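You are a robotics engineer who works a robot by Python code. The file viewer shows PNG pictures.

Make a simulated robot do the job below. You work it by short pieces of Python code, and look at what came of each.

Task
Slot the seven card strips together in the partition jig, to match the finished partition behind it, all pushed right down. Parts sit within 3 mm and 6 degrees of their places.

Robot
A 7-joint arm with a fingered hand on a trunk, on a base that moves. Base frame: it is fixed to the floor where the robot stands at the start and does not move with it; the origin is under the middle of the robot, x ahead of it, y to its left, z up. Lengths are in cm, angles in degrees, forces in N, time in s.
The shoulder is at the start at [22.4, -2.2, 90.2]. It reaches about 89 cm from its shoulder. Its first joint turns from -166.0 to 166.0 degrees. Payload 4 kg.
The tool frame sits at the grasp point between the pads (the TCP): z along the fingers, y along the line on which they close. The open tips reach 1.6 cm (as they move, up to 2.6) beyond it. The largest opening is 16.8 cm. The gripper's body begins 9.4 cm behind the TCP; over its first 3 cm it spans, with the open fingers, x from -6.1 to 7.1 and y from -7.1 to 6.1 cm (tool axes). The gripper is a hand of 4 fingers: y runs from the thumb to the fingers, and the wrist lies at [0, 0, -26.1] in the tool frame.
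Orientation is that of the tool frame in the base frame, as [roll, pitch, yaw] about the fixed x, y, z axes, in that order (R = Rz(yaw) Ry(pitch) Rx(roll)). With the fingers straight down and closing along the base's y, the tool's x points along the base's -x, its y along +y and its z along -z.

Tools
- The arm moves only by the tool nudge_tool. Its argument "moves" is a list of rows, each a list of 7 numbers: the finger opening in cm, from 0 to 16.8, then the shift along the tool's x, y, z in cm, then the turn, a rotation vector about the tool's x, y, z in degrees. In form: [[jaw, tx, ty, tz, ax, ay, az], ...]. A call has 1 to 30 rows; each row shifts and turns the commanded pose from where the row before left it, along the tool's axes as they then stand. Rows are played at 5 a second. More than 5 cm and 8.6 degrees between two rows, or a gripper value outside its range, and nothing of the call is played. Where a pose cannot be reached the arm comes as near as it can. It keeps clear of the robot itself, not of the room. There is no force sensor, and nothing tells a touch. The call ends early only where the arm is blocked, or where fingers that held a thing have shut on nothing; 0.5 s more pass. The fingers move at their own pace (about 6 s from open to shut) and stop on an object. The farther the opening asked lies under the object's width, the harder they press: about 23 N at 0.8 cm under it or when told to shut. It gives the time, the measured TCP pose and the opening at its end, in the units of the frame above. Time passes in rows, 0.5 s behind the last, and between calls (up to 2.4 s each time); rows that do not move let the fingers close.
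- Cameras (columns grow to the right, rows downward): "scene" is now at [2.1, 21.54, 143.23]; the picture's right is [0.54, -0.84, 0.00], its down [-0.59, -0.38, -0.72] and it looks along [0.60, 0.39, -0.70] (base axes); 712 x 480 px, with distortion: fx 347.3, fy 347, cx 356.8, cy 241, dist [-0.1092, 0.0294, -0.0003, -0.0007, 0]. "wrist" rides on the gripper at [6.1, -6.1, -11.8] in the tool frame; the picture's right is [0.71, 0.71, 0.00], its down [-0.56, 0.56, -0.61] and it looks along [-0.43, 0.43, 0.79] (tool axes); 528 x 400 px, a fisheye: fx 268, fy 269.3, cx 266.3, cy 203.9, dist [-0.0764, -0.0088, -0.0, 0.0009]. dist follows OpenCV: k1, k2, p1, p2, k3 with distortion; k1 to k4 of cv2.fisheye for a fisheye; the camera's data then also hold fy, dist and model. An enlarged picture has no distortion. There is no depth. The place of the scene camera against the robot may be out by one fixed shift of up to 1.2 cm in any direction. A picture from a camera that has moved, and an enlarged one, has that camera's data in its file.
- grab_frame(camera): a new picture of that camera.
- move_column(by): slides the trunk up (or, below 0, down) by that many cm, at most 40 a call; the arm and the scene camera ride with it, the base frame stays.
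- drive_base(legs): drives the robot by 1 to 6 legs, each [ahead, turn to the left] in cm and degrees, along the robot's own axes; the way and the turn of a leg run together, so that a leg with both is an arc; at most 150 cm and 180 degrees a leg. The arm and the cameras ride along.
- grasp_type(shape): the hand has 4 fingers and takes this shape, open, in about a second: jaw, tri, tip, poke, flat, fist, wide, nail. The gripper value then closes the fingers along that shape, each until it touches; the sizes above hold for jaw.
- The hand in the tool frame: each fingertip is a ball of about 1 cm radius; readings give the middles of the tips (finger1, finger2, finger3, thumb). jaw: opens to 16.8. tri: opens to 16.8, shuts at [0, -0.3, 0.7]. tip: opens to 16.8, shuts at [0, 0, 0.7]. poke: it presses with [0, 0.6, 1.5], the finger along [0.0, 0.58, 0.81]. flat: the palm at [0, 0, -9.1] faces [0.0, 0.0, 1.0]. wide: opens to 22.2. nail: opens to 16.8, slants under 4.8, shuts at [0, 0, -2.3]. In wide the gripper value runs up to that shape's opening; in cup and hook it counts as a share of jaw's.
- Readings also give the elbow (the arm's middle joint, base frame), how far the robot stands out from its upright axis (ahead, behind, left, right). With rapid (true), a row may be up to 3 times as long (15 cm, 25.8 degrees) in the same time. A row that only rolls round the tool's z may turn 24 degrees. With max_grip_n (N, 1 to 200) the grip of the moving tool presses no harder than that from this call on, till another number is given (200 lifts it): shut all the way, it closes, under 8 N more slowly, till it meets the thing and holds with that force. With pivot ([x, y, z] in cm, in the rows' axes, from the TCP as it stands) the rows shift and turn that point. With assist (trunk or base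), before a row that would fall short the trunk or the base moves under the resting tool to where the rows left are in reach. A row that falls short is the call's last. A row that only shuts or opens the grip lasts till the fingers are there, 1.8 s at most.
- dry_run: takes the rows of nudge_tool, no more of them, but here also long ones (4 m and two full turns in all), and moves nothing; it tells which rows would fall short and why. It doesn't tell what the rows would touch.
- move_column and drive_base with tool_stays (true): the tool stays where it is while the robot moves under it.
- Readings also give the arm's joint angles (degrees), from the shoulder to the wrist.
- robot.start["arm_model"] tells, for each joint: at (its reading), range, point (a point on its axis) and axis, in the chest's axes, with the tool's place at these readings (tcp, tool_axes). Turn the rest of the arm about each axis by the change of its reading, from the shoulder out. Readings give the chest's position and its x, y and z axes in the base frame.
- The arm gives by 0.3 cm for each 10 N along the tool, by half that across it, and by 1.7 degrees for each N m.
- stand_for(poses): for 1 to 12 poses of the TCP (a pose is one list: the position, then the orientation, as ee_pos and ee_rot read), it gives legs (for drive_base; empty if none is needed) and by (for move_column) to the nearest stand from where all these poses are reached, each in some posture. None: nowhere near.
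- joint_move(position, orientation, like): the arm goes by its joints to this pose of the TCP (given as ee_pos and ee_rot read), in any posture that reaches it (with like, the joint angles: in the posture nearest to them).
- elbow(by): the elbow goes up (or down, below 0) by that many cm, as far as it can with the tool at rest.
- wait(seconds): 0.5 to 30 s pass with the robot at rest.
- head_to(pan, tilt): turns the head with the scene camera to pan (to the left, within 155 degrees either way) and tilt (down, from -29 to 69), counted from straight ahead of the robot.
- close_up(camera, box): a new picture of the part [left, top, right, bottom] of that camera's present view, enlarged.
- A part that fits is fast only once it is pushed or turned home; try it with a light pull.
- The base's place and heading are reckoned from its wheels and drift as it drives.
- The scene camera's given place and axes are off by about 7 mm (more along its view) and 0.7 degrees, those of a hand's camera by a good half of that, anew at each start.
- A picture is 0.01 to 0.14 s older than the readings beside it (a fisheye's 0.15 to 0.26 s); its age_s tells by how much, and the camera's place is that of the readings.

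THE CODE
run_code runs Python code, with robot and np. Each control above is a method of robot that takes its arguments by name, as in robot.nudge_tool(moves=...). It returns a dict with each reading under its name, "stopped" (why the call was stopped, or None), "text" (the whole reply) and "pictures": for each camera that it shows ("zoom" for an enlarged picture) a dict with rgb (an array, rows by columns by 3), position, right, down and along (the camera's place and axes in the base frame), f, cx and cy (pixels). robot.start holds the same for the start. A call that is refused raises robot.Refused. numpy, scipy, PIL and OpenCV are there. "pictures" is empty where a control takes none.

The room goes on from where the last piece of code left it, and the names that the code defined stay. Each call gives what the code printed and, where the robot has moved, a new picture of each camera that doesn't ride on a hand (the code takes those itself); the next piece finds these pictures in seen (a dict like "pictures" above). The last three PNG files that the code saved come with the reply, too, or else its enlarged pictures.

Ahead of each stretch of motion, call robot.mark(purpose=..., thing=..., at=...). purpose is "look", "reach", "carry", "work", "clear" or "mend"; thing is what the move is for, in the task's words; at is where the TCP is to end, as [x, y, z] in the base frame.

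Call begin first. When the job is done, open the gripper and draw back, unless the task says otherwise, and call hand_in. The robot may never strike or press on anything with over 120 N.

Request:
begin()

```text
The code runs in /workdir/runs/start0.
clock: 0.0
ee_pos: [38.03, 5.23, 112.28]
ee_rot: [-180.0, 0.0, -180.0]
width: 16.79
shape: jaw
fingertips: [[9.35, -0.01, 0.63], [-0.04, 9.32, 0.74], [-9.35, -0.02, 0.77], [0.0, -9.33, 0.7]]
joint angles: [7.8, -33.4, -24.3, 90.4, 0.0, 113.9, -64.4]
elbow: [15.69, -5.59, 123.47]
trunk travel left (down, up): [-46.6, 12.4]
robot x, y, heading: [-0.07, 0.09, 0.0]
stands out: [48.5, 25.5, 26.7, 26.7]
chest position: [-0.04, 0.01, 98.08]
chest axes: [[1.0, 0.0, 0.0], [0.0, 1.0, -0.0001], [0.0, 0.0001, 1.0]]
head pan, tilt: [32.9, 44.2]
at 0 s; pictures: scene
```

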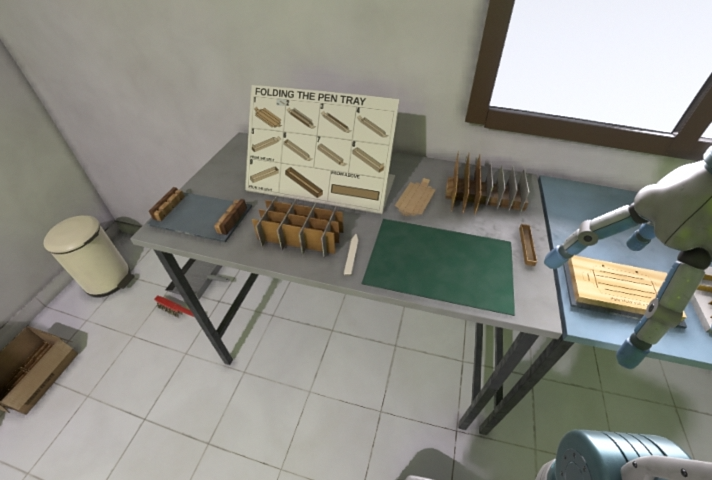

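```python
print(robot.start.keys())
for k,v in robot.start.items():
    if k not in('pictures','text'): print(k,v)
p=robot.start['pictures']['scene']
print({k:v for k,v in p.items() if k!='rgb'})
from PIL import Image
def save(p,name,scale=1):
    im=Image.fromarray(p['rgb'])
    if scale!=1: im=im.resize((int(im.width*scale),int(im.height*scale)),Image.LANCZOS)
    im.save(name)
Z=[]
for i,b in enumerate([[135,165,265,255],[240,180,370,270],[430,135,560,225]]):
    r=robot.close_up(camera='scene',box=b)
    z=r['pictures']['zoom'];Z.append(z)
    print({k:v for k,v in z.items() if k!='rgb'},z['rgb'].shape)
    save(z,f'z{i}.png')
```

```text
dict_keys(['stopped', 'text', 'clock', 'ee_pos', 'ee_rot', 'width', 'shape', 'fingertips', 'joint angles', 'elbow', 'trunk travel left (down, up)', 'robot x, y, heading', 'stands out', 'chest position', 'chest axes', 'head pan, tilt', 'pictures', 'arm_model'])
stopped None
clock 0.0
ee_pos [38.03, 5.23, 112.28]
ee_rot [-180.0, 0.0, -180.0]
width 16.79
shape jaw
fingertips [[9.35, -0.01, 0.63], [-0.04, 9.32, 0.74], [-9.35, -0.02, 0.77], [0.0, -9.33, 0.7]]
joint angles [7.8, -33.4, -24.3, 90.4, 0.0, 113.9, -64.4]
elbow [15.69, -5.59, 123.47]
trunk travel left (down, up) [-46.6, 12.4]
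robot x, y, heading [-0.07, 0.09, 0.0]
stands out [48.5, 25.5, 26.7, 26.7]
chest position [-0.04, 0.01, 98.08]
chest axes [[1.0, 0.0, 0.0], [0.0, 1.0, -0.0001], [0.0, 0.0001, 1.0]]
head pan, tilt [32.9, 44.2]
arm_model {'at': [7.77, -33.38, -24.28, 90.42, 0.0, 113.87, -64.38], 'range': [[-164.0, 164.0], [-135.0, 135.0], [-84.0, 118.0], [2.0, 147.0], [-84.0, 84.0], [-115.0, 115.0], [-172.0, 172.0]], 'point': [[6.0, 0.0, -15.97], [22.45, -2.25, -7.97], [22.45, -2.25, 0.01], [15.68, -5.5, 25.39], [31.81, 2.24, 37.24], [37.98, 5.2, 40.27], [37.98, 5.2, 33.27]], 'axis': [[0.0, 0.0001, -1.0], [0.0, 0.0001, -1.0], [-0.4324, 0.9017, 0.0], [-0.4324, 0.9017, 0.0], [0.3649, 0.175, -0.9145], [-0.4324, 0.9017, 0.0], [0.0, 0.0, -1.0]], 'slides': [False, False, False, False, False, False, False], 'tcp': [37.98, 5.2, 14.19], 'tool_axes': [[-1.0, 0.0, 0.0], [0.0, 1.0, 0.0], [0.0, 0.0, -1.0]]}
{'position': array([  2.1 ,  21.54, 143.23]), 'right': array([ 0.5425, -0.84  ,  0.    ]), 'down': array([-0.5858, -0.3784, -0.7168]), 'along': array([ 0.6021,  0.3888, -0.6973]), 'f': 347.3, 'cx': 356.8, 'cy': 241.0, 'fy': 347.0, 'dist': array([-0.1092,  0.0294, -0.0003, -0.0007,  0.    ]), 'model': 'radial', 'age_s': 0.036}
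{'position': array([  2.1 ,  21.54, 143.23]), 'right': array([ 0.5425, -0.84  ,  0.    ]), 'down': array([-0.5858, -0.3784, -0.7168]), 'along': array([ 0.6021,  0.3888, -0.6973]), 'f': 1766.0, 'cx': 1182.0, 'cy': 405.8, 'age_s': 0.036} (481, 712, 3)
{'position': array([  2.1 ,  21.54, 143.23]), 'right': array([ 0.5425, -0.84  ,  0.    ]), 'down': array([-0.5858, -0.3784, -0.7168]), 'along': array([ 0.6021,  0.3888, -0.6973]), 'f': 1828.4, 'cx': 633.0, 'cy': 326.3, 'age_s': 0.036} (481, 712, 3)
{'position': array([  2.1 ,  21.54, 143.23]), 'right': array([ 0.5425, -0.84  ,  0.    ]), 'down': array([-0.5858, -0.3784, -0.7168]), 'along': array([ 0.6021,  0.3888, -0.6973]), 'f': 1757.8, 'cx': -370.1, 'cy': 562.6, 'age_s': 0.036} (481, 712, 3)
at 0 s; pictures: z0.png, z1.png, z2.png
```

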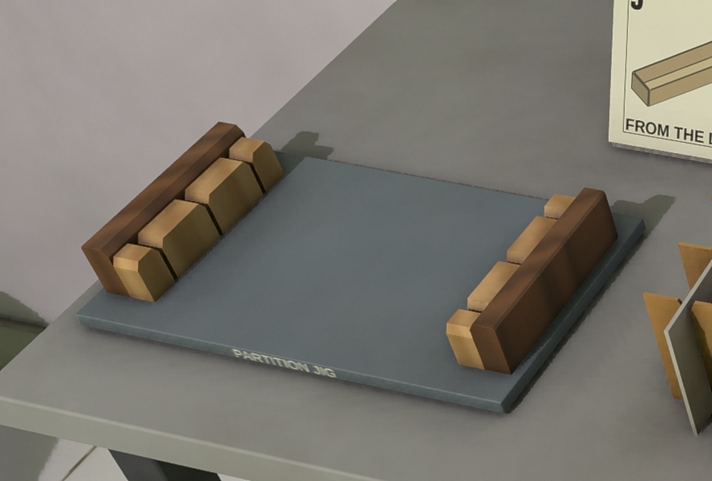

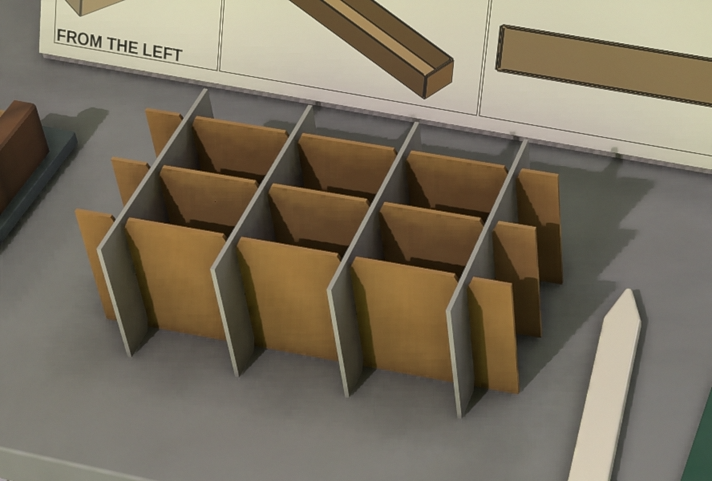

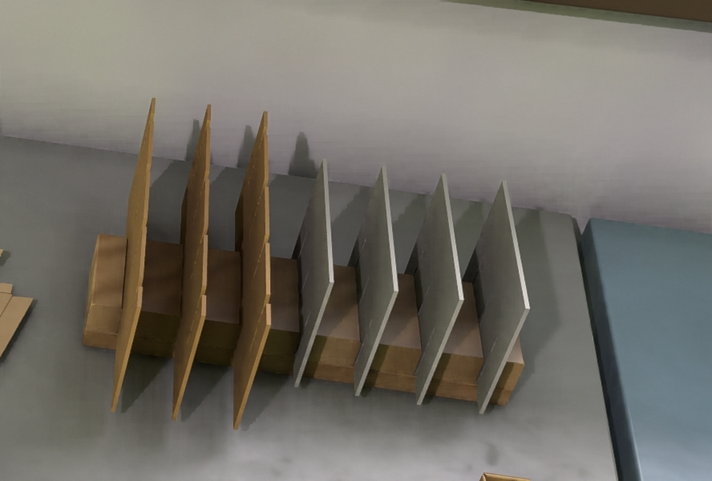

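```python
import cv2
from scipy.spatial.transform import Rotation as Rot
def camR(p): return np.array([p['right'],p['down'],p['along']],float).T
def ray(p,uv):
    uv=np.array(uv,float).reshape(-1,2)
    K=np.array([[p['f'],0,p['cx']],[0,p.get('fy',p['f']),p['cy']],[0,0,1]])
    if 'dist' in p and p.get('dist') is not None:
        if p.get('model')=='radial':
            n=cv2.undistortPointsIter(uv.reshape(-1,1,2),K,np.array(p['dist'],float),None,None,(3,100,1e-9)).reshape(-1,2)
        else:
            n=cv2.fisheye.undistortPoints(uv.reshape(-1,1,2),K,np.array(p['dist'],float)[:4]).reshape(-1,2)
    else:
        n=(uv-[p['cx'],p['cy']])/[K[0,0],K[1,1]]
    d=np.c_[n,np.ones(len(n))]@camR(p).T
    return d/np.linalg.norm(d,axis=1,keepdims=True)
def onz(p,uv,z):
    d=ray(p,uv);o=np.array(p['position'],float)
    return o+d*((z-o[2])/d[:,2:3])
def proj(p,X):
    X=np.array(X,float).reshape(-1,3)
    c=(X-p['position'])@camR(p)
    K=np.array([[p['f'],0,p['cx']],[0,p.get('fy',p['f']),p['cy']],[0,0,1]])
    if 'dist' in p and p.get('dist') is not None:
        if p.get('model')=='radial':
            return cv2.projectPoints(c.reshape(-1,1,3),np.zeros(3),np.zeros(3),K,np.array(p['dist'],float))[0].reshape(-1,2)
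        return cv2.fisheye.projectPoints(c.reshape(-1,1,3),np.zeros(3),np.zeros(3),K,np.array(p['dist'],float)[:4])[0].reshape(-1,2)
    return c[:,:2]/c[:,2:]*[K[0,0],K[1,1]]+[p['cx'],p['cy']]
np.set_printoptions(precision=2,suppress=True,linewidth=160)
S0=robot.start['pictures']['scene']
for z in (70,75,80):
    print(z); print(onz(S0,[[131,238],[561,333],[240,133],[540,175],[200,215],[300,240],[490,200],[160,250]],z))
print(onz(S0,[[227,362],[465,428],[485,432]],0))
save(S0,'s0.png',2)
for i,b in enumerate([[440,140,500,220],[480,150,540,220]]):
    r=robot.close_up(camera='scene',box=b)
    z=r['pictures']['zoom']
    save(z,f'z{i}.png',1.5)
```

```text
70
[[ 27.42 123.57  70.  ]
 [ 65.3    2.46  70.  ]
 [ 96.05 146.05  70.  ]
 [135.57  22.11  70.  ]
 [ 47.31 113.34  70.  ]
 [ 56.33  77.12  70.  ]
 [108.09  34.26  70.  ]
 [ 29.53 110.52  70.  ]]
75
[[ 25.69 116.6   75.  ]
 [ 60.98   3.76  75.  ]
 [ 89.63 137.55  75.  ]
 [126.46  22.07  75.  ]
 [ 44.22 107.07  75.  ]
 [ 52.63  73.32  75.  ]
 [100.85  33.39  75.  ]
 [ 27.66 104.45  75.  ]]
80
[[ 23.96 109.64  80.  ]
 [ 56.67   5.06  80.  ]
 [ 83.22 129.05  80.  ]
 [117.35  22.03  80.  ]
 [ 41.14 100.8   80.  ]
 [ 48.92  69.53  80.  ]
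 [ 93.62  32.53  80.  ]
 [ 25.79  98.37  80.  ]]
[[ 29.65 107.95   0.  ]
 [ 60.56   8.87   0.  ]
 [ 63.19   1.51   0.  ]]
at 0 s; pictures: s0.png, z0.png, z1.png
```

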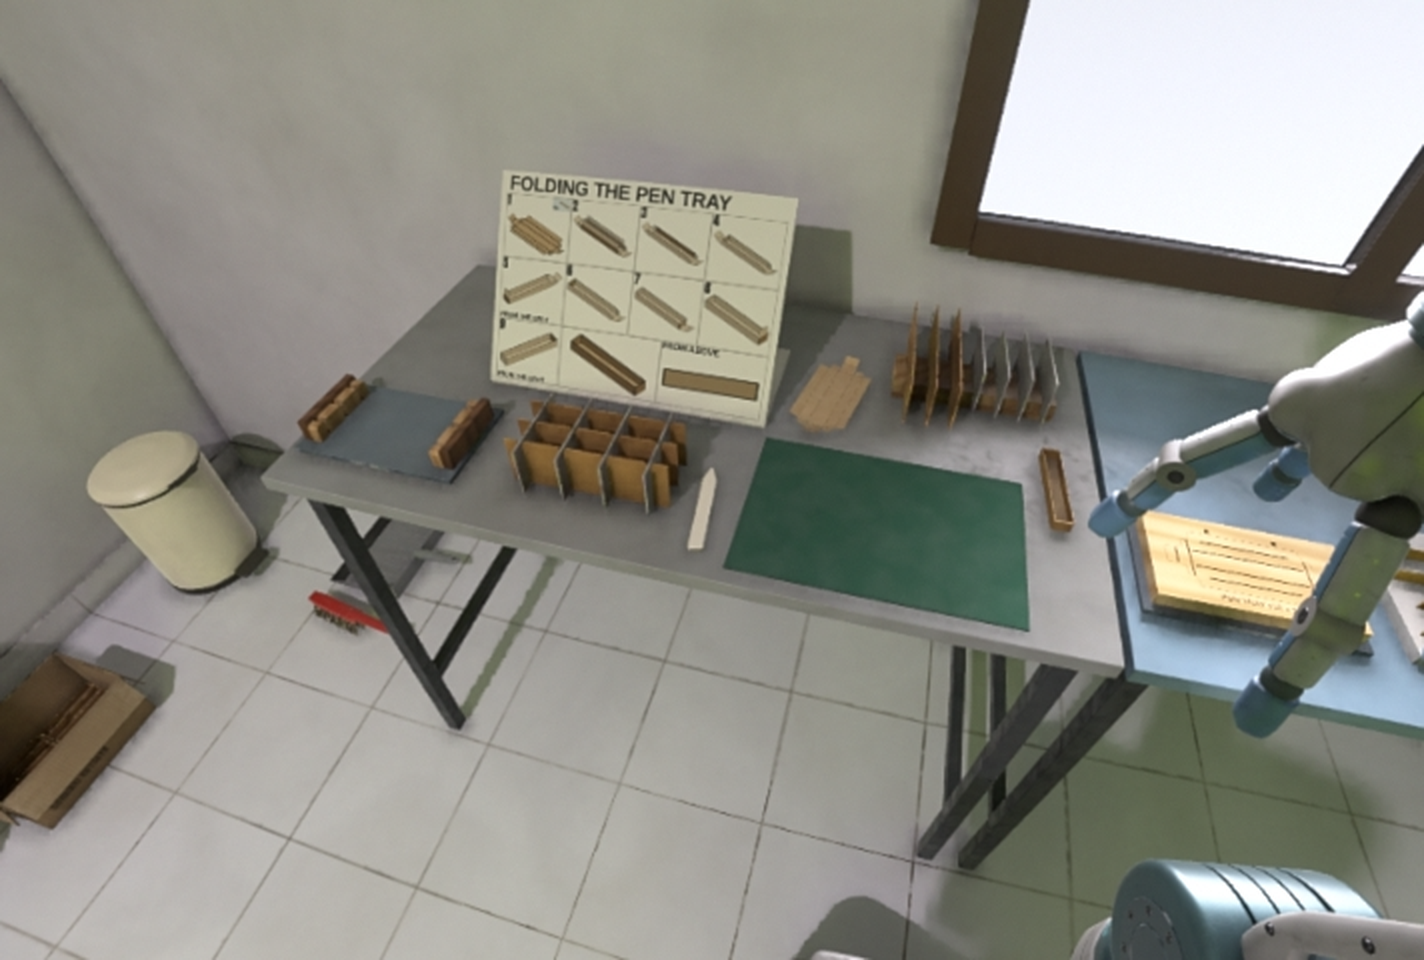

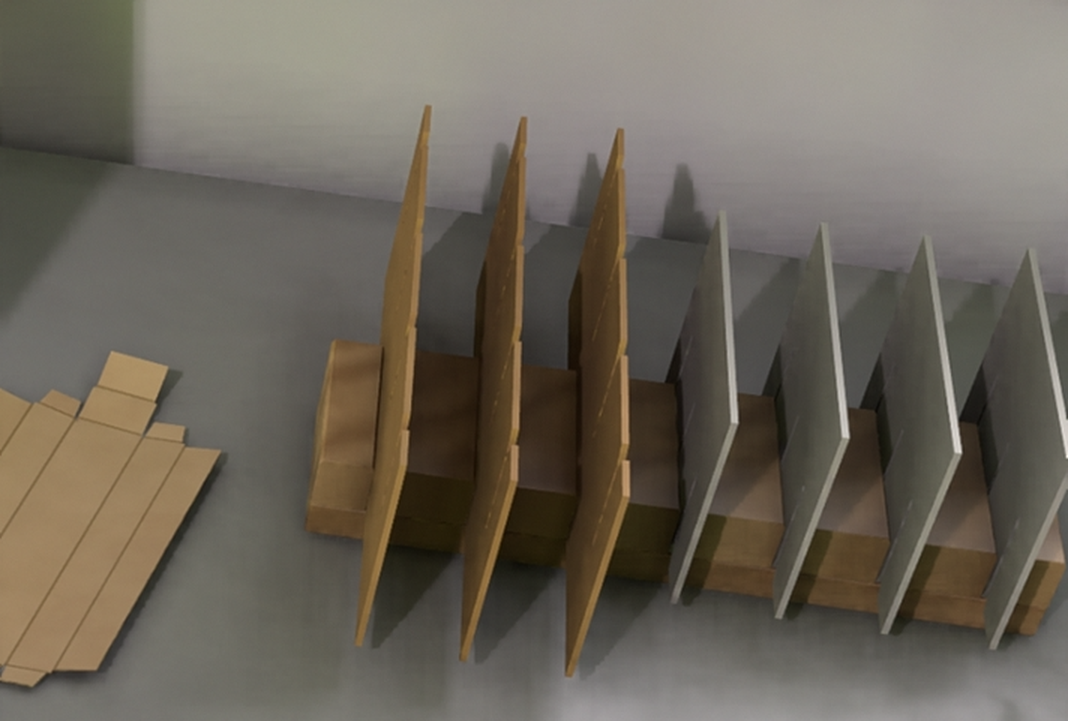

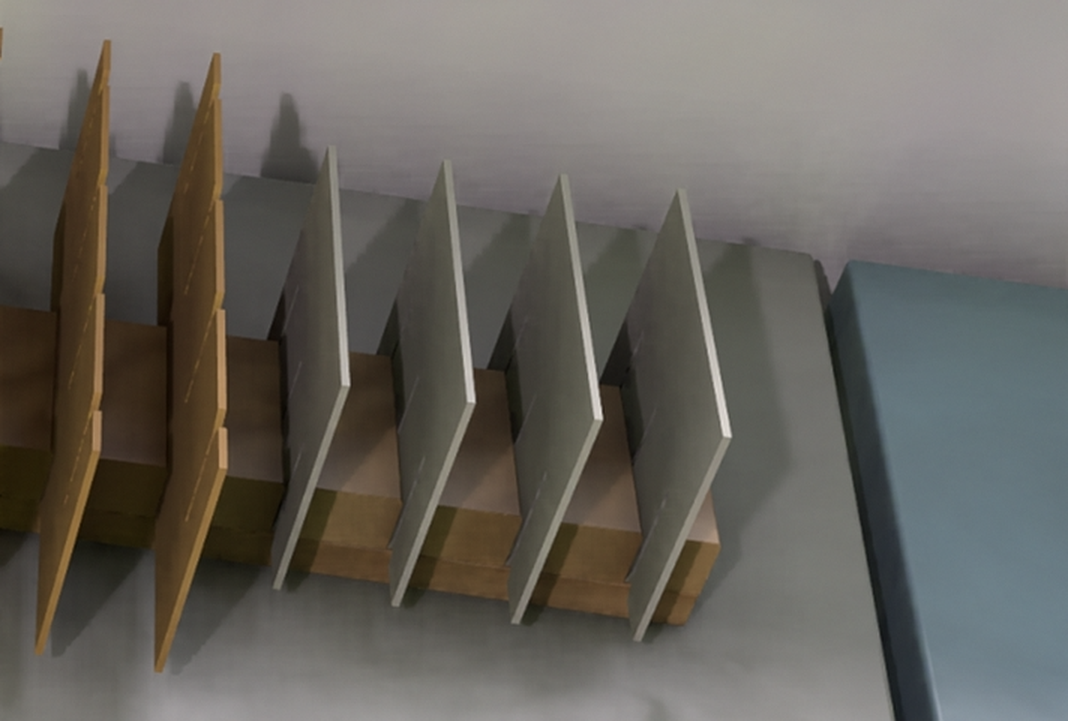

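```python
r=robot.grab_frame(camera='wrist')
W0=r['pictures']['wrist']
print({k:v for k,v in W0.items() if k!='rgb'})
save(W0,'w0.png',2.5)
print(r['text'])
```

```text
{'position': array([ 31.93,  -0.82, 124.27]), 'right': array([-0.71,  0.71, -0.  ]), 'down': array([0.56, 0.56, 0.61]), 'along': array([ 0.44,  0.43, -0.79]), 'f': 268.0, 'cx': 266.3, 'cy': 203.9, 'fy': 269.3, 'dist': array([-0.08, -0.01, -0.  ,  0.  ]), 'model': 'fisheye', 'age_s': 0.232}
taken
at 0 s; pictures: w0.png
```

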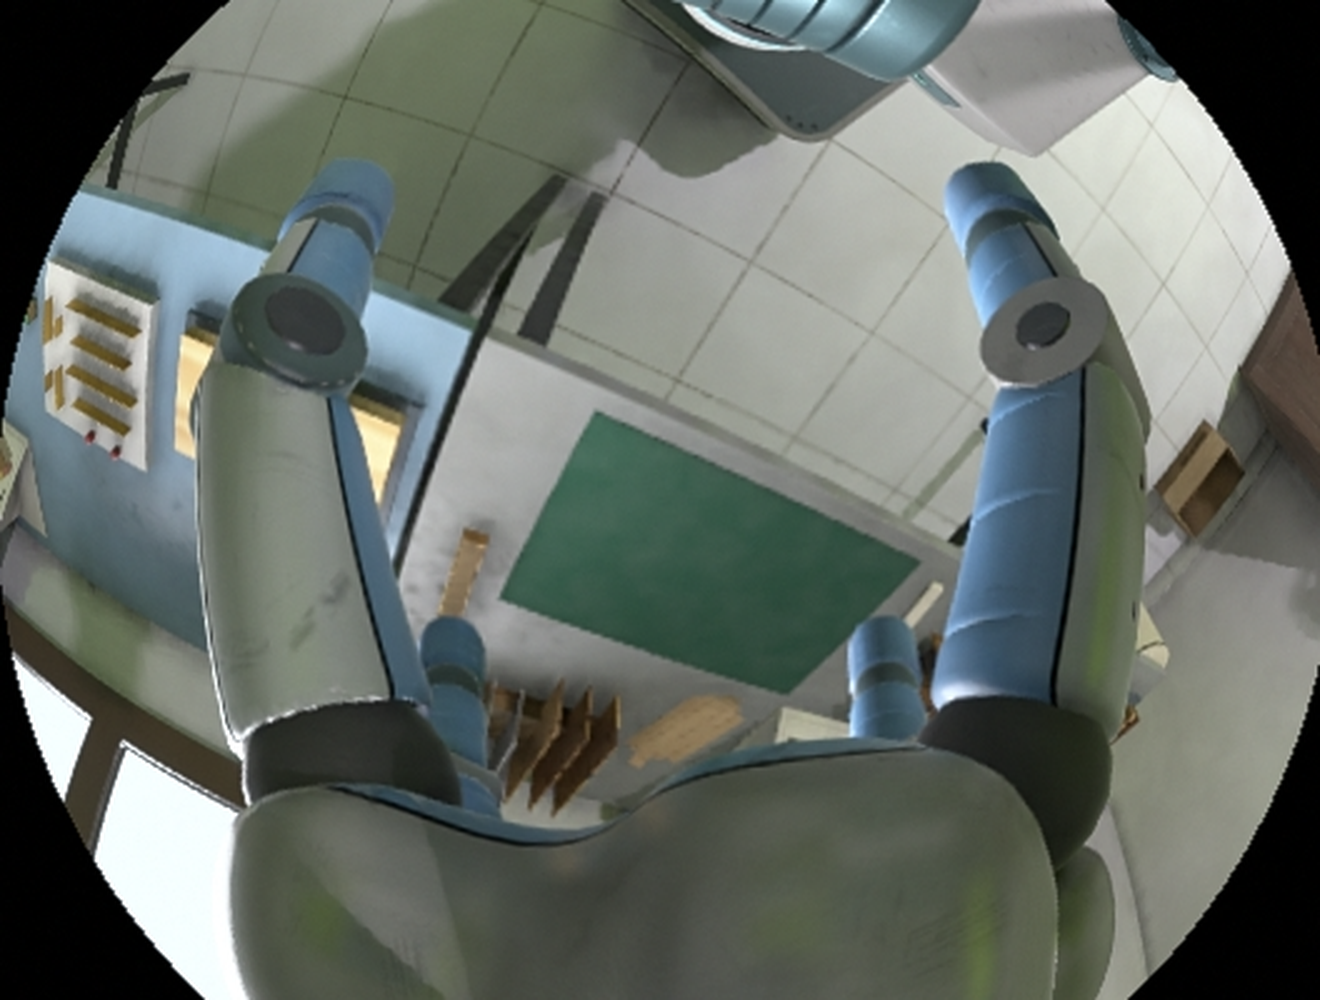

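```python
def tri(obs):
    A=np.zeros((3,3));b=np.zeros(3);L=[]
    for p,uv in obs:
        d=ray(p,uv)[0];o=np.array(p['position'],float);M=np.eye(3)-np.outer(d,d);A+=M;b+=M@o;L.append((M,o))
    X=np.linalg.solve(A,b)
    return X,[float(np.linalg.norm(M@(X-o))) for M,o in L]
def us(uv,s): return (np.array(uv,float)+0.5)/s-0.5
for a,b in zip([(727,568),(1029,628),(1022,484),(766,438)],[(920,562),(595,410),(499,598),(789,695)]):
    print(tri([(S0,us(a,2)),(W0,us(b,2.5))]))
def vert(p,top,bot,z):
    B=onz(p,bot,z)[0];d=ray(p,top)[0];o=p['position']
    t=((B-o)[:2]@d[:2])/(d[:2]@d[:2]);return B,o+t*d
for zt in (75,):
    print('sample');
    for t,b in [((99,248),(130,355)),((213,268),(237,375)),((330,291),(346,396)),((449,311),(459,417)),((513,283),(519,393)),((559,175),(563,283))]:
        print(vert(Z[1],t,b,zt))
    print('jig',onz(Z[0],[(80,327),(506,413),(644,235)],zt))
```

```text
(array([44.95, 47.38, 78.9 ]), [1.2580239324483065, 1.2580239324482885])
(array([55.27, 14.3 , 79.06]), [1.6239463350048018, 1.6239463350048])
(array([80.04, 21.77, 77.14]), [1.4186595758713145, 1.418659575871324])
(array([68.16, 55.6 , 78.13]), [1.3952505997353055, 1.3952505997353077])
sample
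(array([44.82, 80.66, 75.  ]), array([44.75, 80.71, 82.58]))
(array([46.77, 74.94, 75.  ]), array([46.74, 74.96, 82.55]))
(array([48.67, 69.21, 75.  ]), array([48.69, 69.18, 82.4 ]))
(array([50.64, 63.43, 75.  ]), array([50.65, 63.42, 82.47]))
(array([53.68, 61.85, 75.  ]), array([53.71, 61.81, 82.73]))
(array([61.79, 64.66, 75.  ]), array([61.79, 64.66, 82.65]))
jig [[ 31.81 116.9   75.  ]
 [ 40.3   90.61  75.  ]
 [ 55.72  95.56  75.  ]]
at 0 s; pictures: none, as the robot has not moved
```

```python
A0=np.radians(17.7)
U=np.array([np.cos(A0),np.sin(A0),0]);V=np.array([-np.sin(A0),np.cos(A0),0])
def toT(X): X=np.atleast_2d(X);return np.c_[X@U,X@V,X[:,2]]
print(toT(onz(Z[2],[(153,98),(143,285),(209,105),(204,295),(265,112),(268,305),(324,160),(331,282),(504,181),(527,310)],83.5)))
print(toT(onz(Z[2],[(114,411),(175,420),(237,429),(297,387),(482,413)],76)))
print(toT(onz(Z[2],[(84,345),(508,404)],75)))
print('jig',toT(onz(Z[0],[(80,327),(506,413),(644,235)],75)))
print('table',toT(onz(S0,[[131,238],[561,333],[240,133],[540,175]],75)))
print('board',toT(onz(S0,[[245,191],[383,213]],75)))
print('sample',toT(onz(Z[1],[(130,355),(459,417),(519,393),(563,283)],75)))
print('legs',toT(onz(S0,[[227,362],[465,428],[485,432]],0)))
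print('box,bin',toT(onz(S0,[[77,355],[25,413],[130,283]],0)))
for z in (95,100,105): print(toT(onz(S0,[[252,86],[398,99]],z)))
def eul(R): return Rot.from_matrix(R).as_euler('xyz',degrees=True)
def Rm(e): return Rot.from_euler('xyz',e,degrees=True).as_matrix()
def frame(y,z):
    y=np.array(y,float);z=np.array(z,float);z/=np.linalg.norm(z);y-=z*(y@z);y/=np.linalg.norm(y)
    return np.c_[np.cross(y,z),y,z]
def P(u,v,z): return u*U+v*V+[0,0,z]
DN=np.array([0,0,-1.])
for t in (0,15,30,45):
    s,c=np.sin(np.radians(t)),np.cos(np.radians(t))
    poses=[list(P(105,10,82))+list(eul(frame(V,DN*c+U*s))),list(P(105,-10,82))+list(eul(frame(V,DN*c+U*s))),
       list(P(74,88,82))+list(eul(frame(-U,DN*c+V*s))),list(P(74,97,82))+list(eul(frame(V,DN*c+U*s)))]
    r=robot.stand_for(poses=[[float(x) for x in p] for p in poses]);print(t,r['text'])
```

```text
[[119.99  13.8   83.5 ]
 [ 97.97  13.17  83.5 ]
 [120.03  10.16  83.5 ]
 [ 97.88   9.71  83.5 ]
 [120.07   6.55  83.5 ]
 [ 97.84   6.14  83.5 ]
 [114.9    2.85  83.5 ]
 [101.14   2.61  83.5 ]
 [115.28  -8.02  83.5 ]
 [101.21  -8.16  83.5 ]]
[[ 95.5   13.24  76.  ]
 [ 95.59   9.66  76.  ]
 [ 95.7    6.06  76.  ]
 [100.77   2.61  76.  ]
 [101.09  -8.12  76.  ]]
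[[103.03  15.46  75.  ]
 [103.8  -10.14  75.  ]]
jig [[ 65.85 101.69  75.  ]
 [ 65.94  74.06  75.  ]
 [ 82.13  74.1   75.  ]]
table [[ 59.92 103.27  75.  ]
 [ 59.24 -14.96  75.  ]
 [127.21 103.78  75.  ]
 [127.18 -17.42  75.  ]]
board [[89.69 80.74 75.  ]
 [90.29 33.66 75.  ]]
sample [[67.22 63.21 75.  ]
 [67.53 45.03 75.  ]
 [69.94 42.6  75.  ]
 [78.53 42.81 75.  ]]
legs [[ 61.07  93.82   0.  ]
 [ 60.39  -9.96   0.  ]
 [ 60.66 -17.77   0.  ]]
box,bin [[ 42.64 164.45   0.  ]
 [ 14.8  165.03   0.  ]
 [ 86.27 169.58   0.  ]]
[[129.45  94.93  95.  ]
 [130.2   37.63  95.  ]]
[[116.91  87.15 100.  ]
 [117.59  35.79 100.  ]]
[[104.38  79.37 105.  ]
 [104.98  33.95 105.  ]]
0 legs: None
by: None
15 legs: None
by: None
30 legs: [[0.0, 63.4], [50.31, 0.0], [0.0, -33.4]]
by: 10.0
45 legs: [[0.0, 66.8], [57.12, 0.0], [0.0, -51.8]]
by: 10.0
at 0 s; pictures: scene
```

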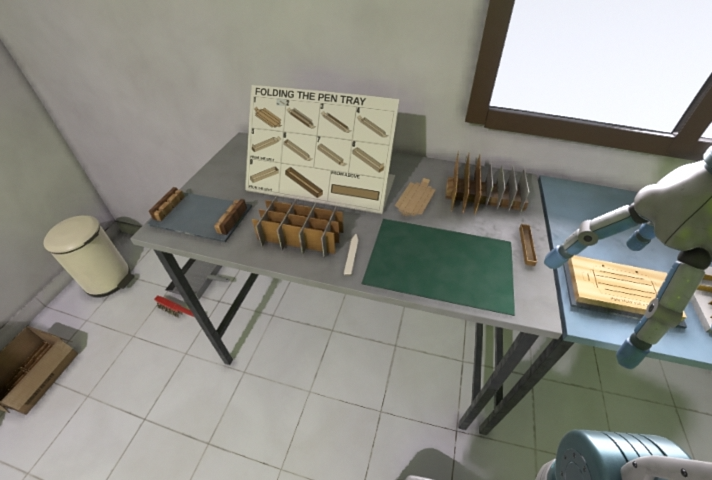

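```python
AM=robot.start['arm_model']
def fk(q,full=False):
    R=np.eye(3);t=np.zeros(3);pts=[]
    for i in range(7):
        a=np.array(AM['axis'][i],float);a/=np.linalg.norm(a);p=np.array(AM['point'][i],float)
        pts.append(R@p+t)
        Ri=Rot.from_rotvec(a*np.radians(q[i]-AM['at'][i])).as_matrix()
        t=R@(p-Ri@p)+t;R=R@Ri
    X=R@np.array(AM['tcp'])+t;Rt=R@np.array(AM['tool_axes']).T
    return (X,Rt,np.array(pts)) if full else (X,Rt)
for q4 in (2,10,20,30,40,50):
    X,Rt,pts=fk([-7.8,7.8,80,q4,0,90,0],True);print(q4,np.linalg.norm(pts[5]-pts[2]),pts[5])
for t in (0,10,15,20):
    s,c=np.sin(np.radians(t)),np.cos(np.radians(t))
    poses=[list(P(103.6,13.7,84))+list(eul(frame(V,DN*c+U*s))),list(P(103.6,-6.9,84))+list(eul(frame(V,DN*c+U*s))),
       list(P(71,85,84))+list(eul(frame(-U,DN*c+V*s))),list(P(71,93.6,84))+list(eul(frame(V,DN*c+U*s)))]
    r=robot.stand_for(poses=[[float(x) for x in p] for p in poses]);print(t,r['text'])
for u in (100,105,108,111,114,118,125):
    r=robot.stand_for(poses=[[float(x) for x in list(P(u,30,84))+list(eul(frame(V,DN)))]])
    L=r.get('legs');
    if L:
        x=np.zeros(3);h=0
        for a,b in L:
            x+=a*np.array([np.cos(np.radians(h+b/2)),np.sin(np.radians(h+b/2)),0]);h+=b
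        print(u,toT(x),h,r.get('by'))
    else: print(u,r['text'])
r=robot.close_up(camera='wrist',box=[230,0,480,110]);save(r['pictures']['zoom'],'z0.png',2)
```

```text
2 54.97954419506212 [76.76  2.26  8.58]
10 55.280923299306906 [77.54  2.26  4.63]
20 55.27957841128036 [77.73  2.26 -0.4 ]
30 54.85831688728781 [77.04  2.26 -5.38]
40 54.0203633178856 [ 75.5    2.26 -10.17]
50 52.772133659499026 [ 73.15   2.26 -14.62]
0 legs: [[0.0, 45.0], [53.03, 0.0], [0.0, 15.0]]
by: 10.0
10 legs: [[0.0, 45.0], [53.03, 0.0], [0.0, 15.0]]
by: 10.0
15 legs: [[0.0, 45.0], [53.03, 0.0], [0.0, 15.0]]
by: 10.0
20 legs: [[0.0, 63.4], [50.31, 0.0], [0.0, -33.4]]
by: 10.0
100 [[32.85 28.86  0.  ]] 0.0 10.0
105 [[35.14 36.01  0.  ]] 0.0 10.0
108 [[37.7  19.46  0.  ]] 15.0 10.0
111 [[44.83 17.21  0.  ]] 15.000000000000004 10.0
114 [[44.83 17.21  0.  ]] 15.000000000000004 10.0
118 [[56.55 29.19  0.  ]] 30.0 -10.0
125 [[56.55 29.19  0.  ]] 30.0 -10.0
at 0 s; pictures: scene, z0.png
```

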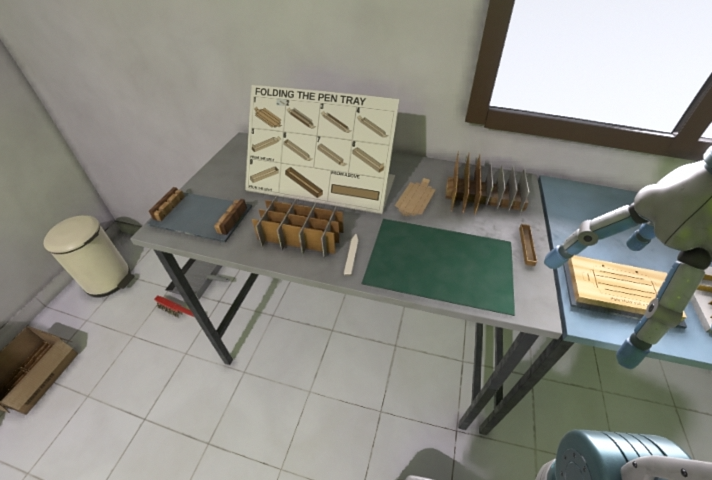

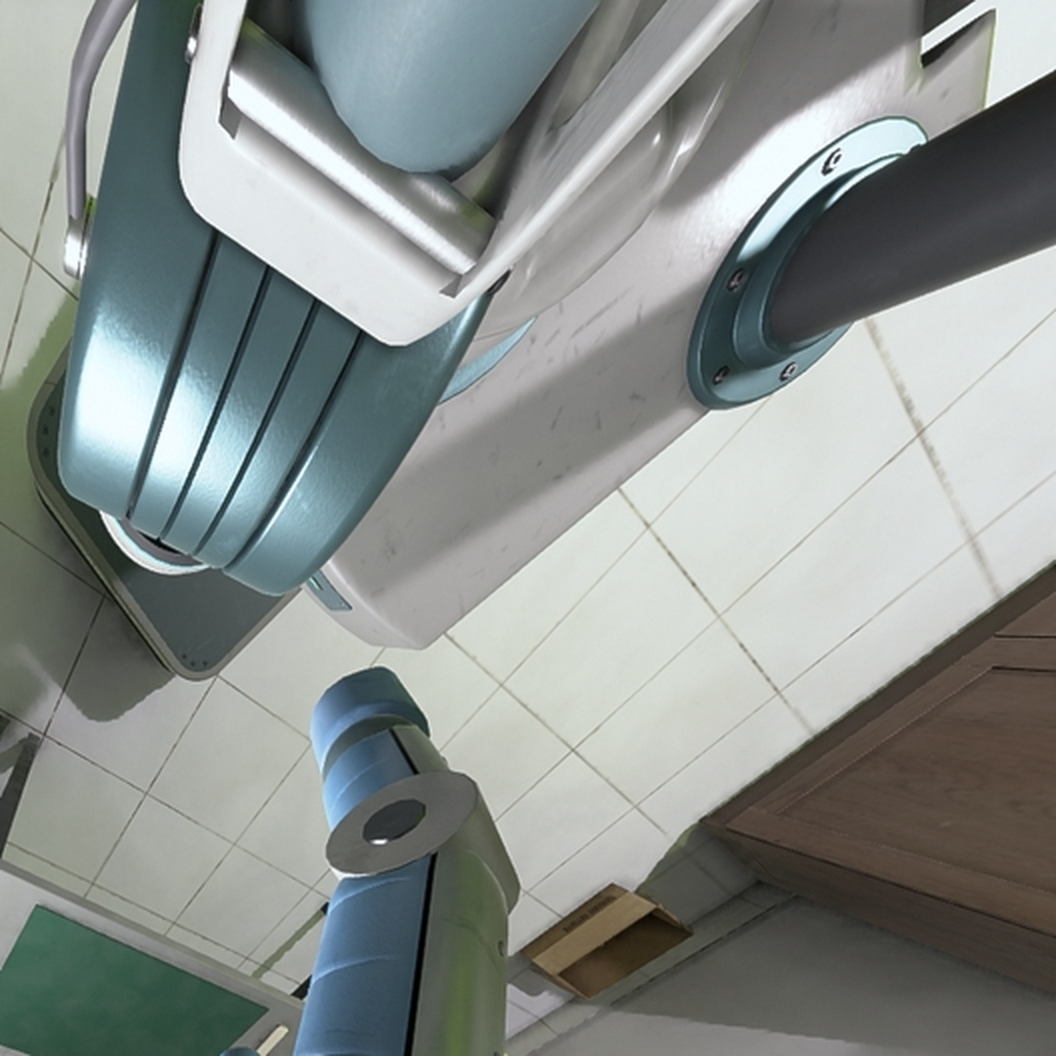

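```python
zb=r['pictures']['zoom'];print({k:v for k,v in zb.items() if k!='rgb'})
for n,uv in dict(flange=(810,265),corner=(425,648),c2=(360,640),c3=(305,590),edge=(700,420),edge2=(985,100),base=(195,678),base2=(30,440)).items():
    d=ray(zb,us(uv,2))[0];print(n,d,[tuple(np.round(onz(zb,us(uv,2),z)[0],1).tolist()) for z in (100,90,80,70,60,30,20)])
r=robot.close_up(camera='wrist',box=[130,0,380,110]);save(r['pictures']['zoom'],'z0.png',2)
r=robot.close_up(camera='scene',box=[380,380,712,480]);save(r['pictures']['zoom'],'z1.png',1.5)
```

```text
{'position': array([ 31.93,  -0.82, 124.27]), 'right': array([-0.71,  0.71, -0.  ]), 'down': array([0.56, 0.56, 0.61]), 'along': array([ 0.44,  0.43, -0.79]), 'f': 226.5, 'cx': 42.0, 'cy': 485.6, 'age_s': 0.232}
flange [-0.64  0.28 -0.71] [(10.2, 8.8, 100.0), (1.3, 12.8, 90.0), (-7.7, 16.8, 80.0), (-16.7, 20.7, 70.0), (-25.6, 24.7, 60.0), (-52.5, 36.6, 30.0), (-61.4, 40.6, 20.0)]
corner [-0.34  0.39 -0.85] [(22.2, 10.3, 100.0), (18.2, 14.9, 90.0), (14.1, 19.5, 80.0), (10.1, 24.1, 70.0), (6.1, 28.7, 60.0), (-6.0, 42.5, 30.0), (-10.0, 47.1, 20.0)]
c2 [-0.29  0.33 -0.9 ] [(24.0, 8.1, 100.0), (20.8, 11.7, 90.0), (17.5, 15.4, 80.0), (14.3, 19.1, 70.0), (11.1, 22.7, 60.0), (1.3, 33.7, 30.0), (-1.9, 37.4, 20.0)]
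c3 [-0.27  0.22 -0.94] [(24.9, 4.9, 100.0), (22.0, 7.2, 90.0), (19.1, 9.6, 80.0), (16.2, 11.9, 70.0), (13.3, 14.2, 60.0), (4.6, 21.3, 30.0), (1.7, 23.6, 20.0)]
edge [-0.58  0.34 -0.74] [(12.9, 10.4, 100.0), (5.1, 15.1, 90.0), (-2.7, 19.7, 80.0), (-10.5, 24.4, 70.0), (-18.3, 29.0, 60.0), (-41.8, 42.9, 30.0), (-49.6, 47.5, 20.0)]
edge2 [-0.69  0.26 -0.67] [(6.8, 8.6, 100.0), (-3.5, 12.5, 90.0), (-13.9, 16.3, 80.0), (-24.2, 20.2, 70.0), (-34.6, 24.1, 60.0), (-65.6, 35.7, 30.0), (-76.0, 39.6, 20.0)]
base [-0.08  0.2  -0.98] [(29.9, 4.1, 100.0), (29.1, 6.2, 90.0), (28.3, 8.2, 80.0), (27.4, 10.3, 70.0), (26.6, 12.3, 60.0), (24.1, 18.5, 30.0), (23.3, 20.5, 20.0)]
base2 [-0.09 -0.2  -0.98] [(29.8, -5.8, 100.0), (28.9, -7.8, 90.0), (28.0, -9.9, 80.0), (27.1, -11.9, 70.0), (26.2, -13.9, 60.0), (23.5, -20.0, 30.0), (22.6, -22.1, 20.0)]
at 0 s; pictures: z0.png, z1.png
```

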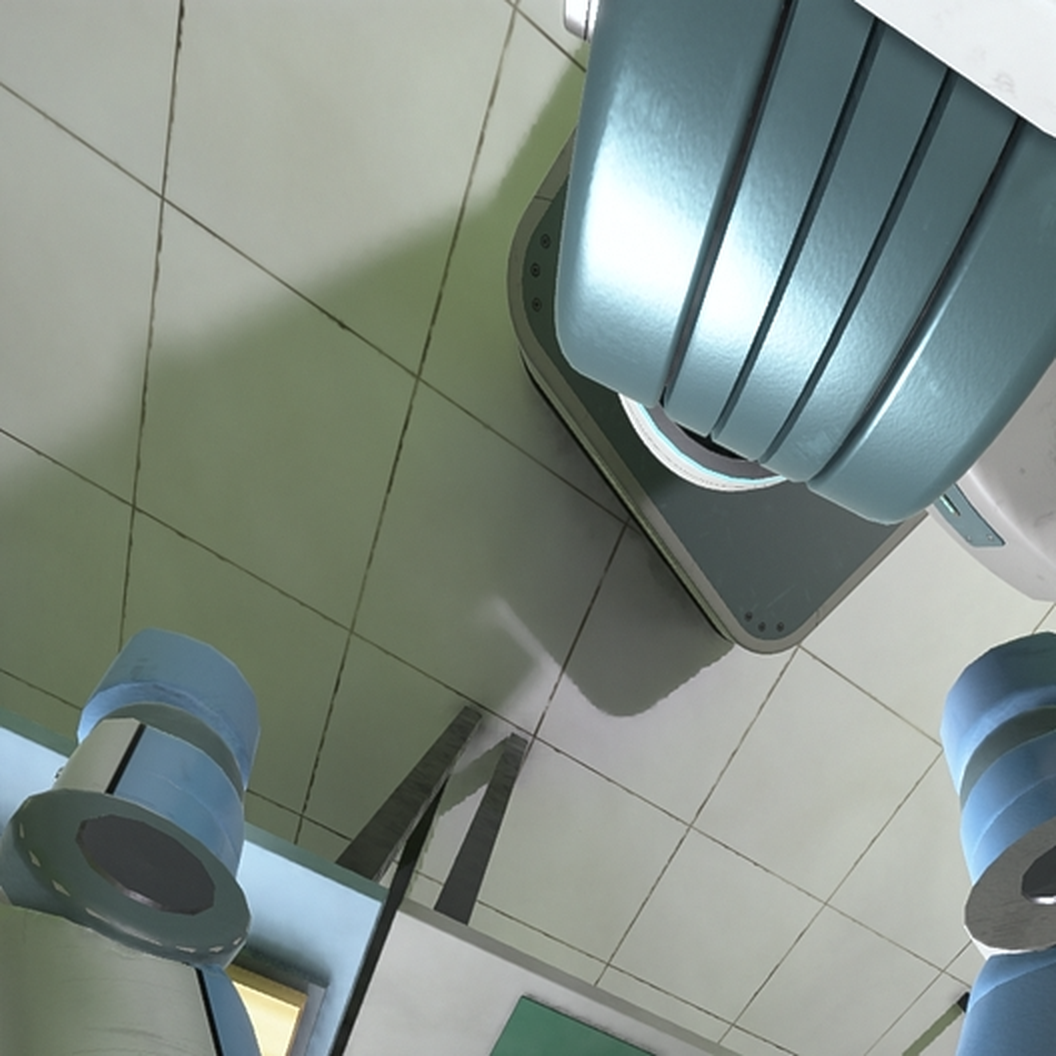

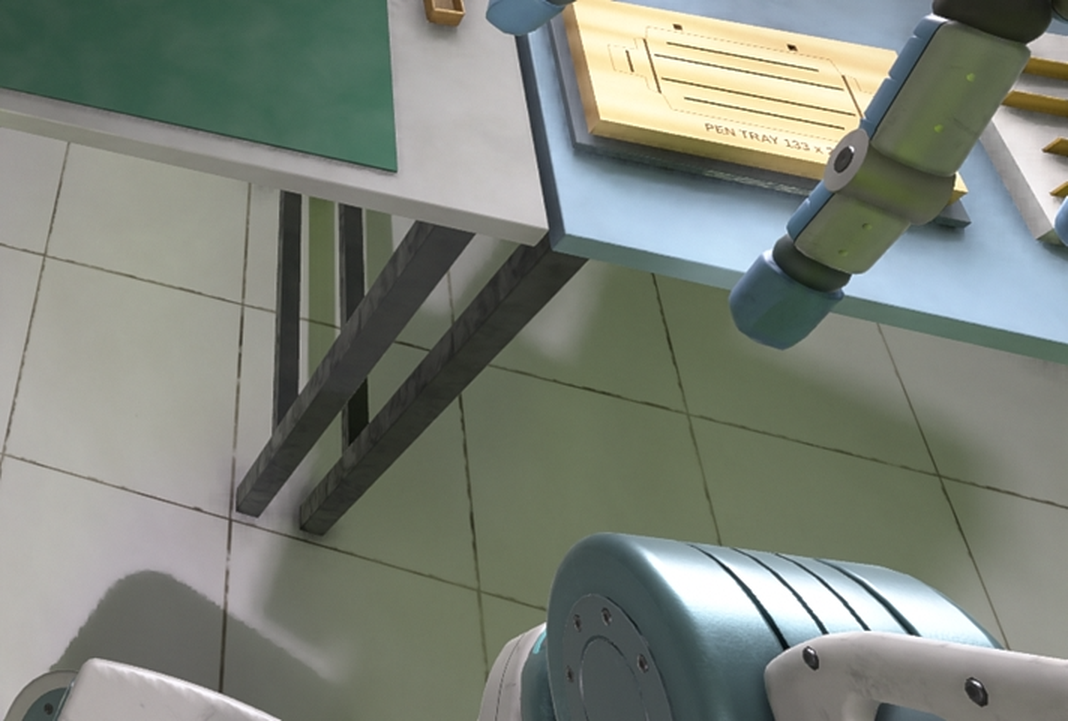

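```python
zs=r['pictures']['zoom']
for a in [(90,660),(70,690),(275,718)]:
    print(a,[tuple(np.round(onz(zs,us(a,1.5),z)[0],1).tolist()) for z in (85,82,80,75,70)])
print(tri([(zs,us((90,660),1.5)),(zb,us((425,648),2))]))
# table edges in the scene camera against the legs on the floor
print(toT(onz(zs,us([(237,512),(256,517),(300,530),(322,535)],1.5),0)))
for z in (75,76,77,78): print(z,toT(onz(zs,us([(548,229),(0,91)],1.5),z)))
for u1 in (40,42,43.5):
  for v1 in (26,29,32):
    print(u1,v1,[round(float(np.hypot(u-u1,v-v1)),1) for u,v in [(103.6,13.7),(103.6,-6.9),(71,85),(71,93.6)]])
```

```text
(90, 660) [(15.2, 20.9, 85.0), (15.8, 20.8, 82.0), (16.3, 20.8, 80.0), (17.4, 20.8, 75.0), (18.5, 20.7, 70.0)]
(70, 690) [(13.6, 21.2, 85.0), (14.2, 21.1, 82.0), (14.6, 21.1, 80.0), (15.6, 21.1, 75.0), (16.5, 21.1, 70.0)]
(275, 718) [(17.8, 12.6, 85.0), (18.7, 12.1, 82.0), (19.2, 11.8, 80.0), (20.5, 11.1, 75.0), (21.9, 10.3, 70.0)]
(array([15.28, 19.93, 81.3 ]), [1.151258141224683, 1.1512581412246852])
[[ 59.67  -7.57   0.  ]
 [ 59.71  -9.99   0.  ]
 [ 59.64 -15.54   0.  ]
 [ 59.78 -18.28   0.  ]]
75 [[ 59.24 -15.19  75.  ]
 [ 61.23  28.12  75.  ]]
76 [[ 58.5  -14.68  76.  ]
 [ 60.46  28.    76.  ]]
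77 [[ 57.75 -14.16  77.  ]
 [ 59.69  27.88  77.  ]]
78 [[ 57.01 -13.65  78.  ]
 [ 58.91  27.76  78.  ]]
40 26 [64.8, 71.6, 66.6, 74.4]
40 29 [65.4, 73.0, 64.0, 71.7]
40 32 [66.2, 74.6, 61.4, 69.0]
42 26 [62.8, 69.8, 65.7, 73.6]
42 29 [63.5, 71.3, 63.1, 70.8]
42 32 [64.3, 72.9, 60.4, 68.1]
43.5 26 [61.3, 68.5, 65.1, 73.0]
43.5 29 [62.0, 70.0, 62.4, 70.2]
43.5 32 [62.8, 71.6, 59.7, 67.5]
at 0 s; pictures: none, as the robot has not moved
```

```python
robot.mark(purpose='reach',thing='first long card strip in the rack',at=[94.5,44.5,95.0])
R1=robot.move_column(by=12.0)
print(R1['text'])
Z1=[]
S1=robot.grab_frame(camera='scene')['pictures']['scene']
for i,X in enumerate([P(71,85,78),P(71,52,81),P(103.6,3,81)]):
    c=proj(S1,X)[0]
    z=robot.close_up(camera='scene',box=[int(c[0]-60),int(c[1]-40),int(c[0]+60),int(c[1]+40)])['pictures']['zoom'];Z1.append(z);save(z,f'z{i}.png')
    print({k:v for k,v in z.items() if k!='rgb'})
```

```text
clock: 2.0
ee_pos: [37.93, 5.13, 124.24]
ee_rot: [-180.0, 0.0, -180.0]
width: 16.79
shape: jaw
fingertips: [[9.35, -0.01, 0.63], [-0.04, 9.32, 0.74], [-9.35, -0.02, 0.77], [0.0, -9.33, 0.7]]
joint angles: [7.8, -33.5, -24.5, 90.7, 0.0, 113.8, -64.3]
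elbow: [15.49, -5.52, 135.82]
trunk travel left (down, up): [-58.6, 0.4]
robot x, y, heading: [-0.07, 0.09, 0.0]
stands out: [48.4, 25.5, 26.7, 26.7]
chest position: [0.09, 0.01, 110.13]
chest axes: [[1.0, 0.0, -0.0001], [0.0, 1.0, -0.0001], [0.0001, 0.0001, 1.0]]
head pan, tilt: [32.9, 44.2]
{'position': array([  2.12,  21.55, 155.27]), 'right': array([ 0.54, -0.84,  0.  ]), 'down': array([-0.59, -0.38, -0.72]), 'along': array([ 0.6 ,  0.39, -0.7 ]), 'f': 1939.7, 'cx': 1194.3, 'cy': 216.9, 'age_s': 0.049}
{'position': array([  2.12,  21.55, 155.27]), 'right': array([ 0.54, -0.84,  0.  ]), 'down': array([-0.59, -0.38, -0.72]), 'along': array([ 0.6 ,  0.39, -0.7 ]), 'f': 2034.1, 'cx': 657.9, 'cy': 133.2, 'age_s': 0.049}
{'position': array([  2.12,  21.55, 155.27]), 'right': array([ 0.54, -0.84,  0.  ]), 'down': array([-0.59, -0.38, -0.72]), 'along': array([ 0.6 ,  0.39, -0.7 ]), 'f': 1960.4, 'cx': -352.6, 'cy': 375.0, 'age_s': 0.049}
at 2 s; pictures: scene, z0.png, z1.png, z2.png
```

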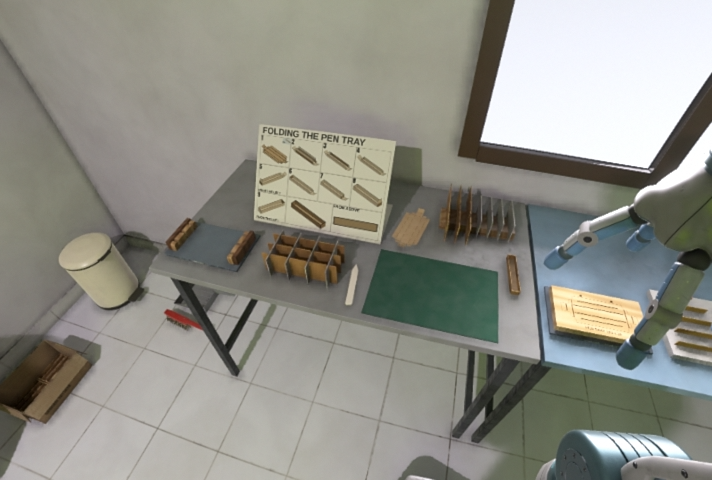

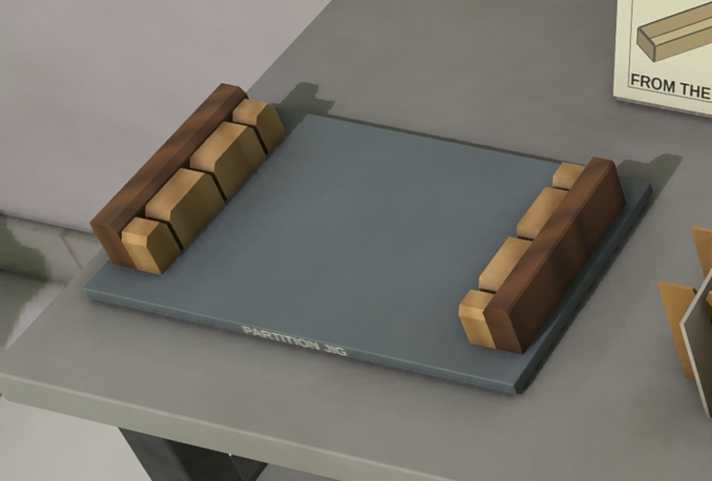

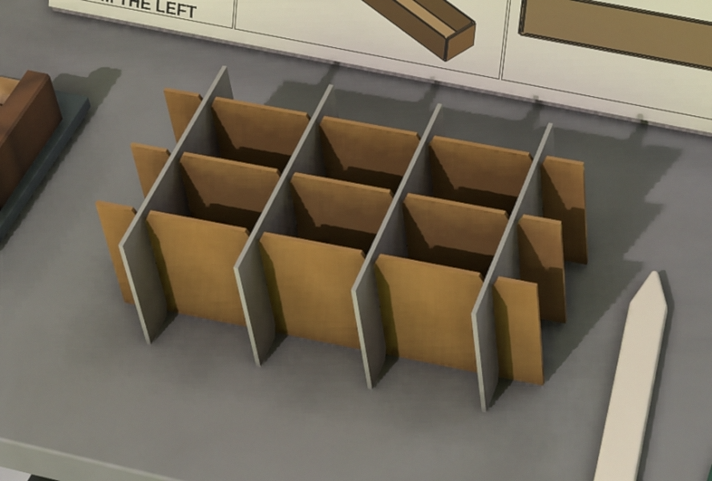

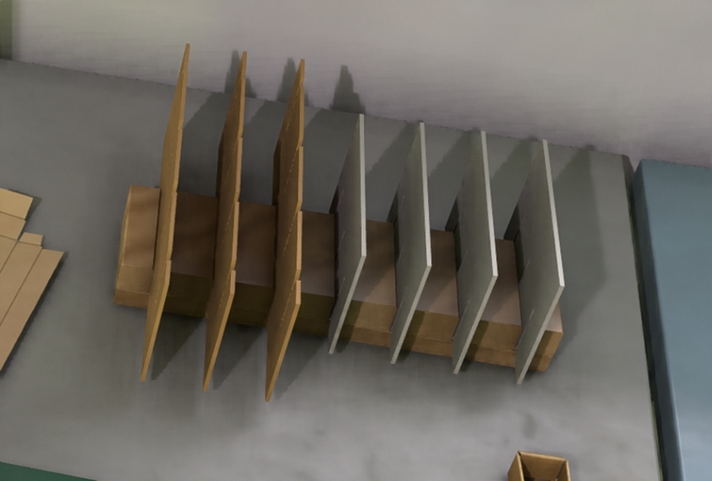

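```python
def t2(i,a,b,n=''):
    X,e=tri([(Z[i],a),(Z1[i],b)]);print(n,toT(X)[0],round(e[0],3))
t2(0,(80,327),(87,301),'jig fl');t2(0,(506,413),(518,395),'jig fr')
t2(1,(130,355),(149,343),'s bot');t2(1,(459,417),(484,410),'s bot');t2(1,(519,393),(543,384),'s bot');t2(1,(513,283),(538,283),'s top');t2(1,(76,209),(97,202),'s top');t2(1,(559,175),(583,162),'s top')
t2(2,(153,98),(188,44),'b1 far');t2(2,(265,112),(302,60),'b3 far');t2(2,(114,411),(144,381),'b1 near bot');t2(2,(237,429),(268,401),'b3 near bot')
t2(2,(324,160),(361,115),'g1 far');t2(2,(331,284),(363,256),'g1 near');t2(2,(504,181),(544,140),'g4 far');t2(2,(527,310),(562,286),'g4 near');t2(2,(482,413),(520,383),'g4 near bot');t2(2,(297,387),(331,353),'g1 near bot')
for a,b in [((252,85),(260,124)),((399,98),(395,140)),((245,191),(254,220)),((383,213),(381,243))]:
    print('board',toT(tri([(S0,a),(S1,b)])[0]))
```

```text
jig fl [60.64 94.12 81.28] 0.08
jig fr [61.08 69.39 80.83] 0.059
s bot [62.49 59.66 80.54] 0.054
s bot [63.36 43.19 79.85] 0.059
s bot [65.52 40.94 79.93] 0.019
s top [65.41 40.85 87.22] 0.027
s top [64.18 61.65 87.99] 0.069
s top [73.29 41.09 87.19] 0.005
b1 far [108.25  14.44  89.79] 0.005
b3 far [108.4    7.97  89.75] 0.028
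b1 near bot [87.73 13.84 82.01] 0.004
b3 near bot [87.84  7.35 82.07] 0.045
g1 far [104.29   4.58  89.46] 0.032
g1 near [92.68  4.21 88.84] 0.047
g4 far [104.15  -5.05  89.74] 0.054
g4 near [92.77 -5.56 88.95] 0.046
g4 near bot [92.69 -5.54 82.11] 0.04
g1 near bot [92.7   4.17 81.89] 0.05
board [[ 97.17  74.73 108.19]]
board [[ 96.92  32.64 108.49]]
board [[83.66 75.97 80.18]]
board [[84.49 32.68 79.84]]
at 2 s; pictures: none, as the robot has not moved
```

```python
R1=robot.drive_base(legs=[[0,70],[18.7,0],[28.3,-47]])
print(R1['text'])
R1=robot.head_to(pan=-5,tilt=55)
print(R1['text'])
```

```text
clock: 8.8
ee_pos: [57.31, 56.83, 124.47]
ee_rot: [180.0, 0.0, -156.5]
width: 16.79
shape: jaw
fingertips: [[9.35, -0.01, 0.63], [-0.04, 9.32, 0.74], [-9.35, -0.02, 0.77], [0.0, -9.33, 0.7]]
joint angles: [7.8, -33.5, -24.3, 90.4, 0.0, 113.9, -64.4]
elbow: [41.37, 37.88, 135.58]
trunk travel left (down, up): [-58.6, 0.4]
robot x, y, heading: [24.67, 36.53, 23.4]
stands out: [48.4, 26.1, 26.7, 26.7]
chest position: [24.52, 36.96, 110.14]
chest axes: [[0.9167, 0.3995, 0.0006], [-0.3995, 0.9167, -0.0003], [-0.0007, 0.0, 1.0]]
head pan, tilt: [32.9, 44.2]
clock: 10.2
ee_pos: [57.31, 56.8, 124.34]
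ee_rot: [180.0, 0.0, -156.5]
width: 16.79
shape: jaw
fingertips: [[9.35, -0.01, 0.63], [-0.04, 9.32, 0.74], [-9.35, -0.02, 0.77], [0.0, -9.33, 0.7]]
joint angles: [7.8, -33.4, -24.3, 90.4, 0.0, 113.9, -64.4]
elbow: [41.37, 37.88, 135.58]
trunk travel left (down, up): [-58.6, 0.4]
robot x, y, heading: [24.66, 36.53, 23.4]
stands out: [48.5, 26.1, 26.7, 26.7]
chest position: [24.68, 36.86, 110.22]
chest axes: [[0.9168, 0.3993, 0.0], [-0.3993, 0.9168, 0.0], [0.0, 0.0, 1.0]]
head pan, tilt: [-4.9, 55.0]
at 10 s; pictures: scene
```

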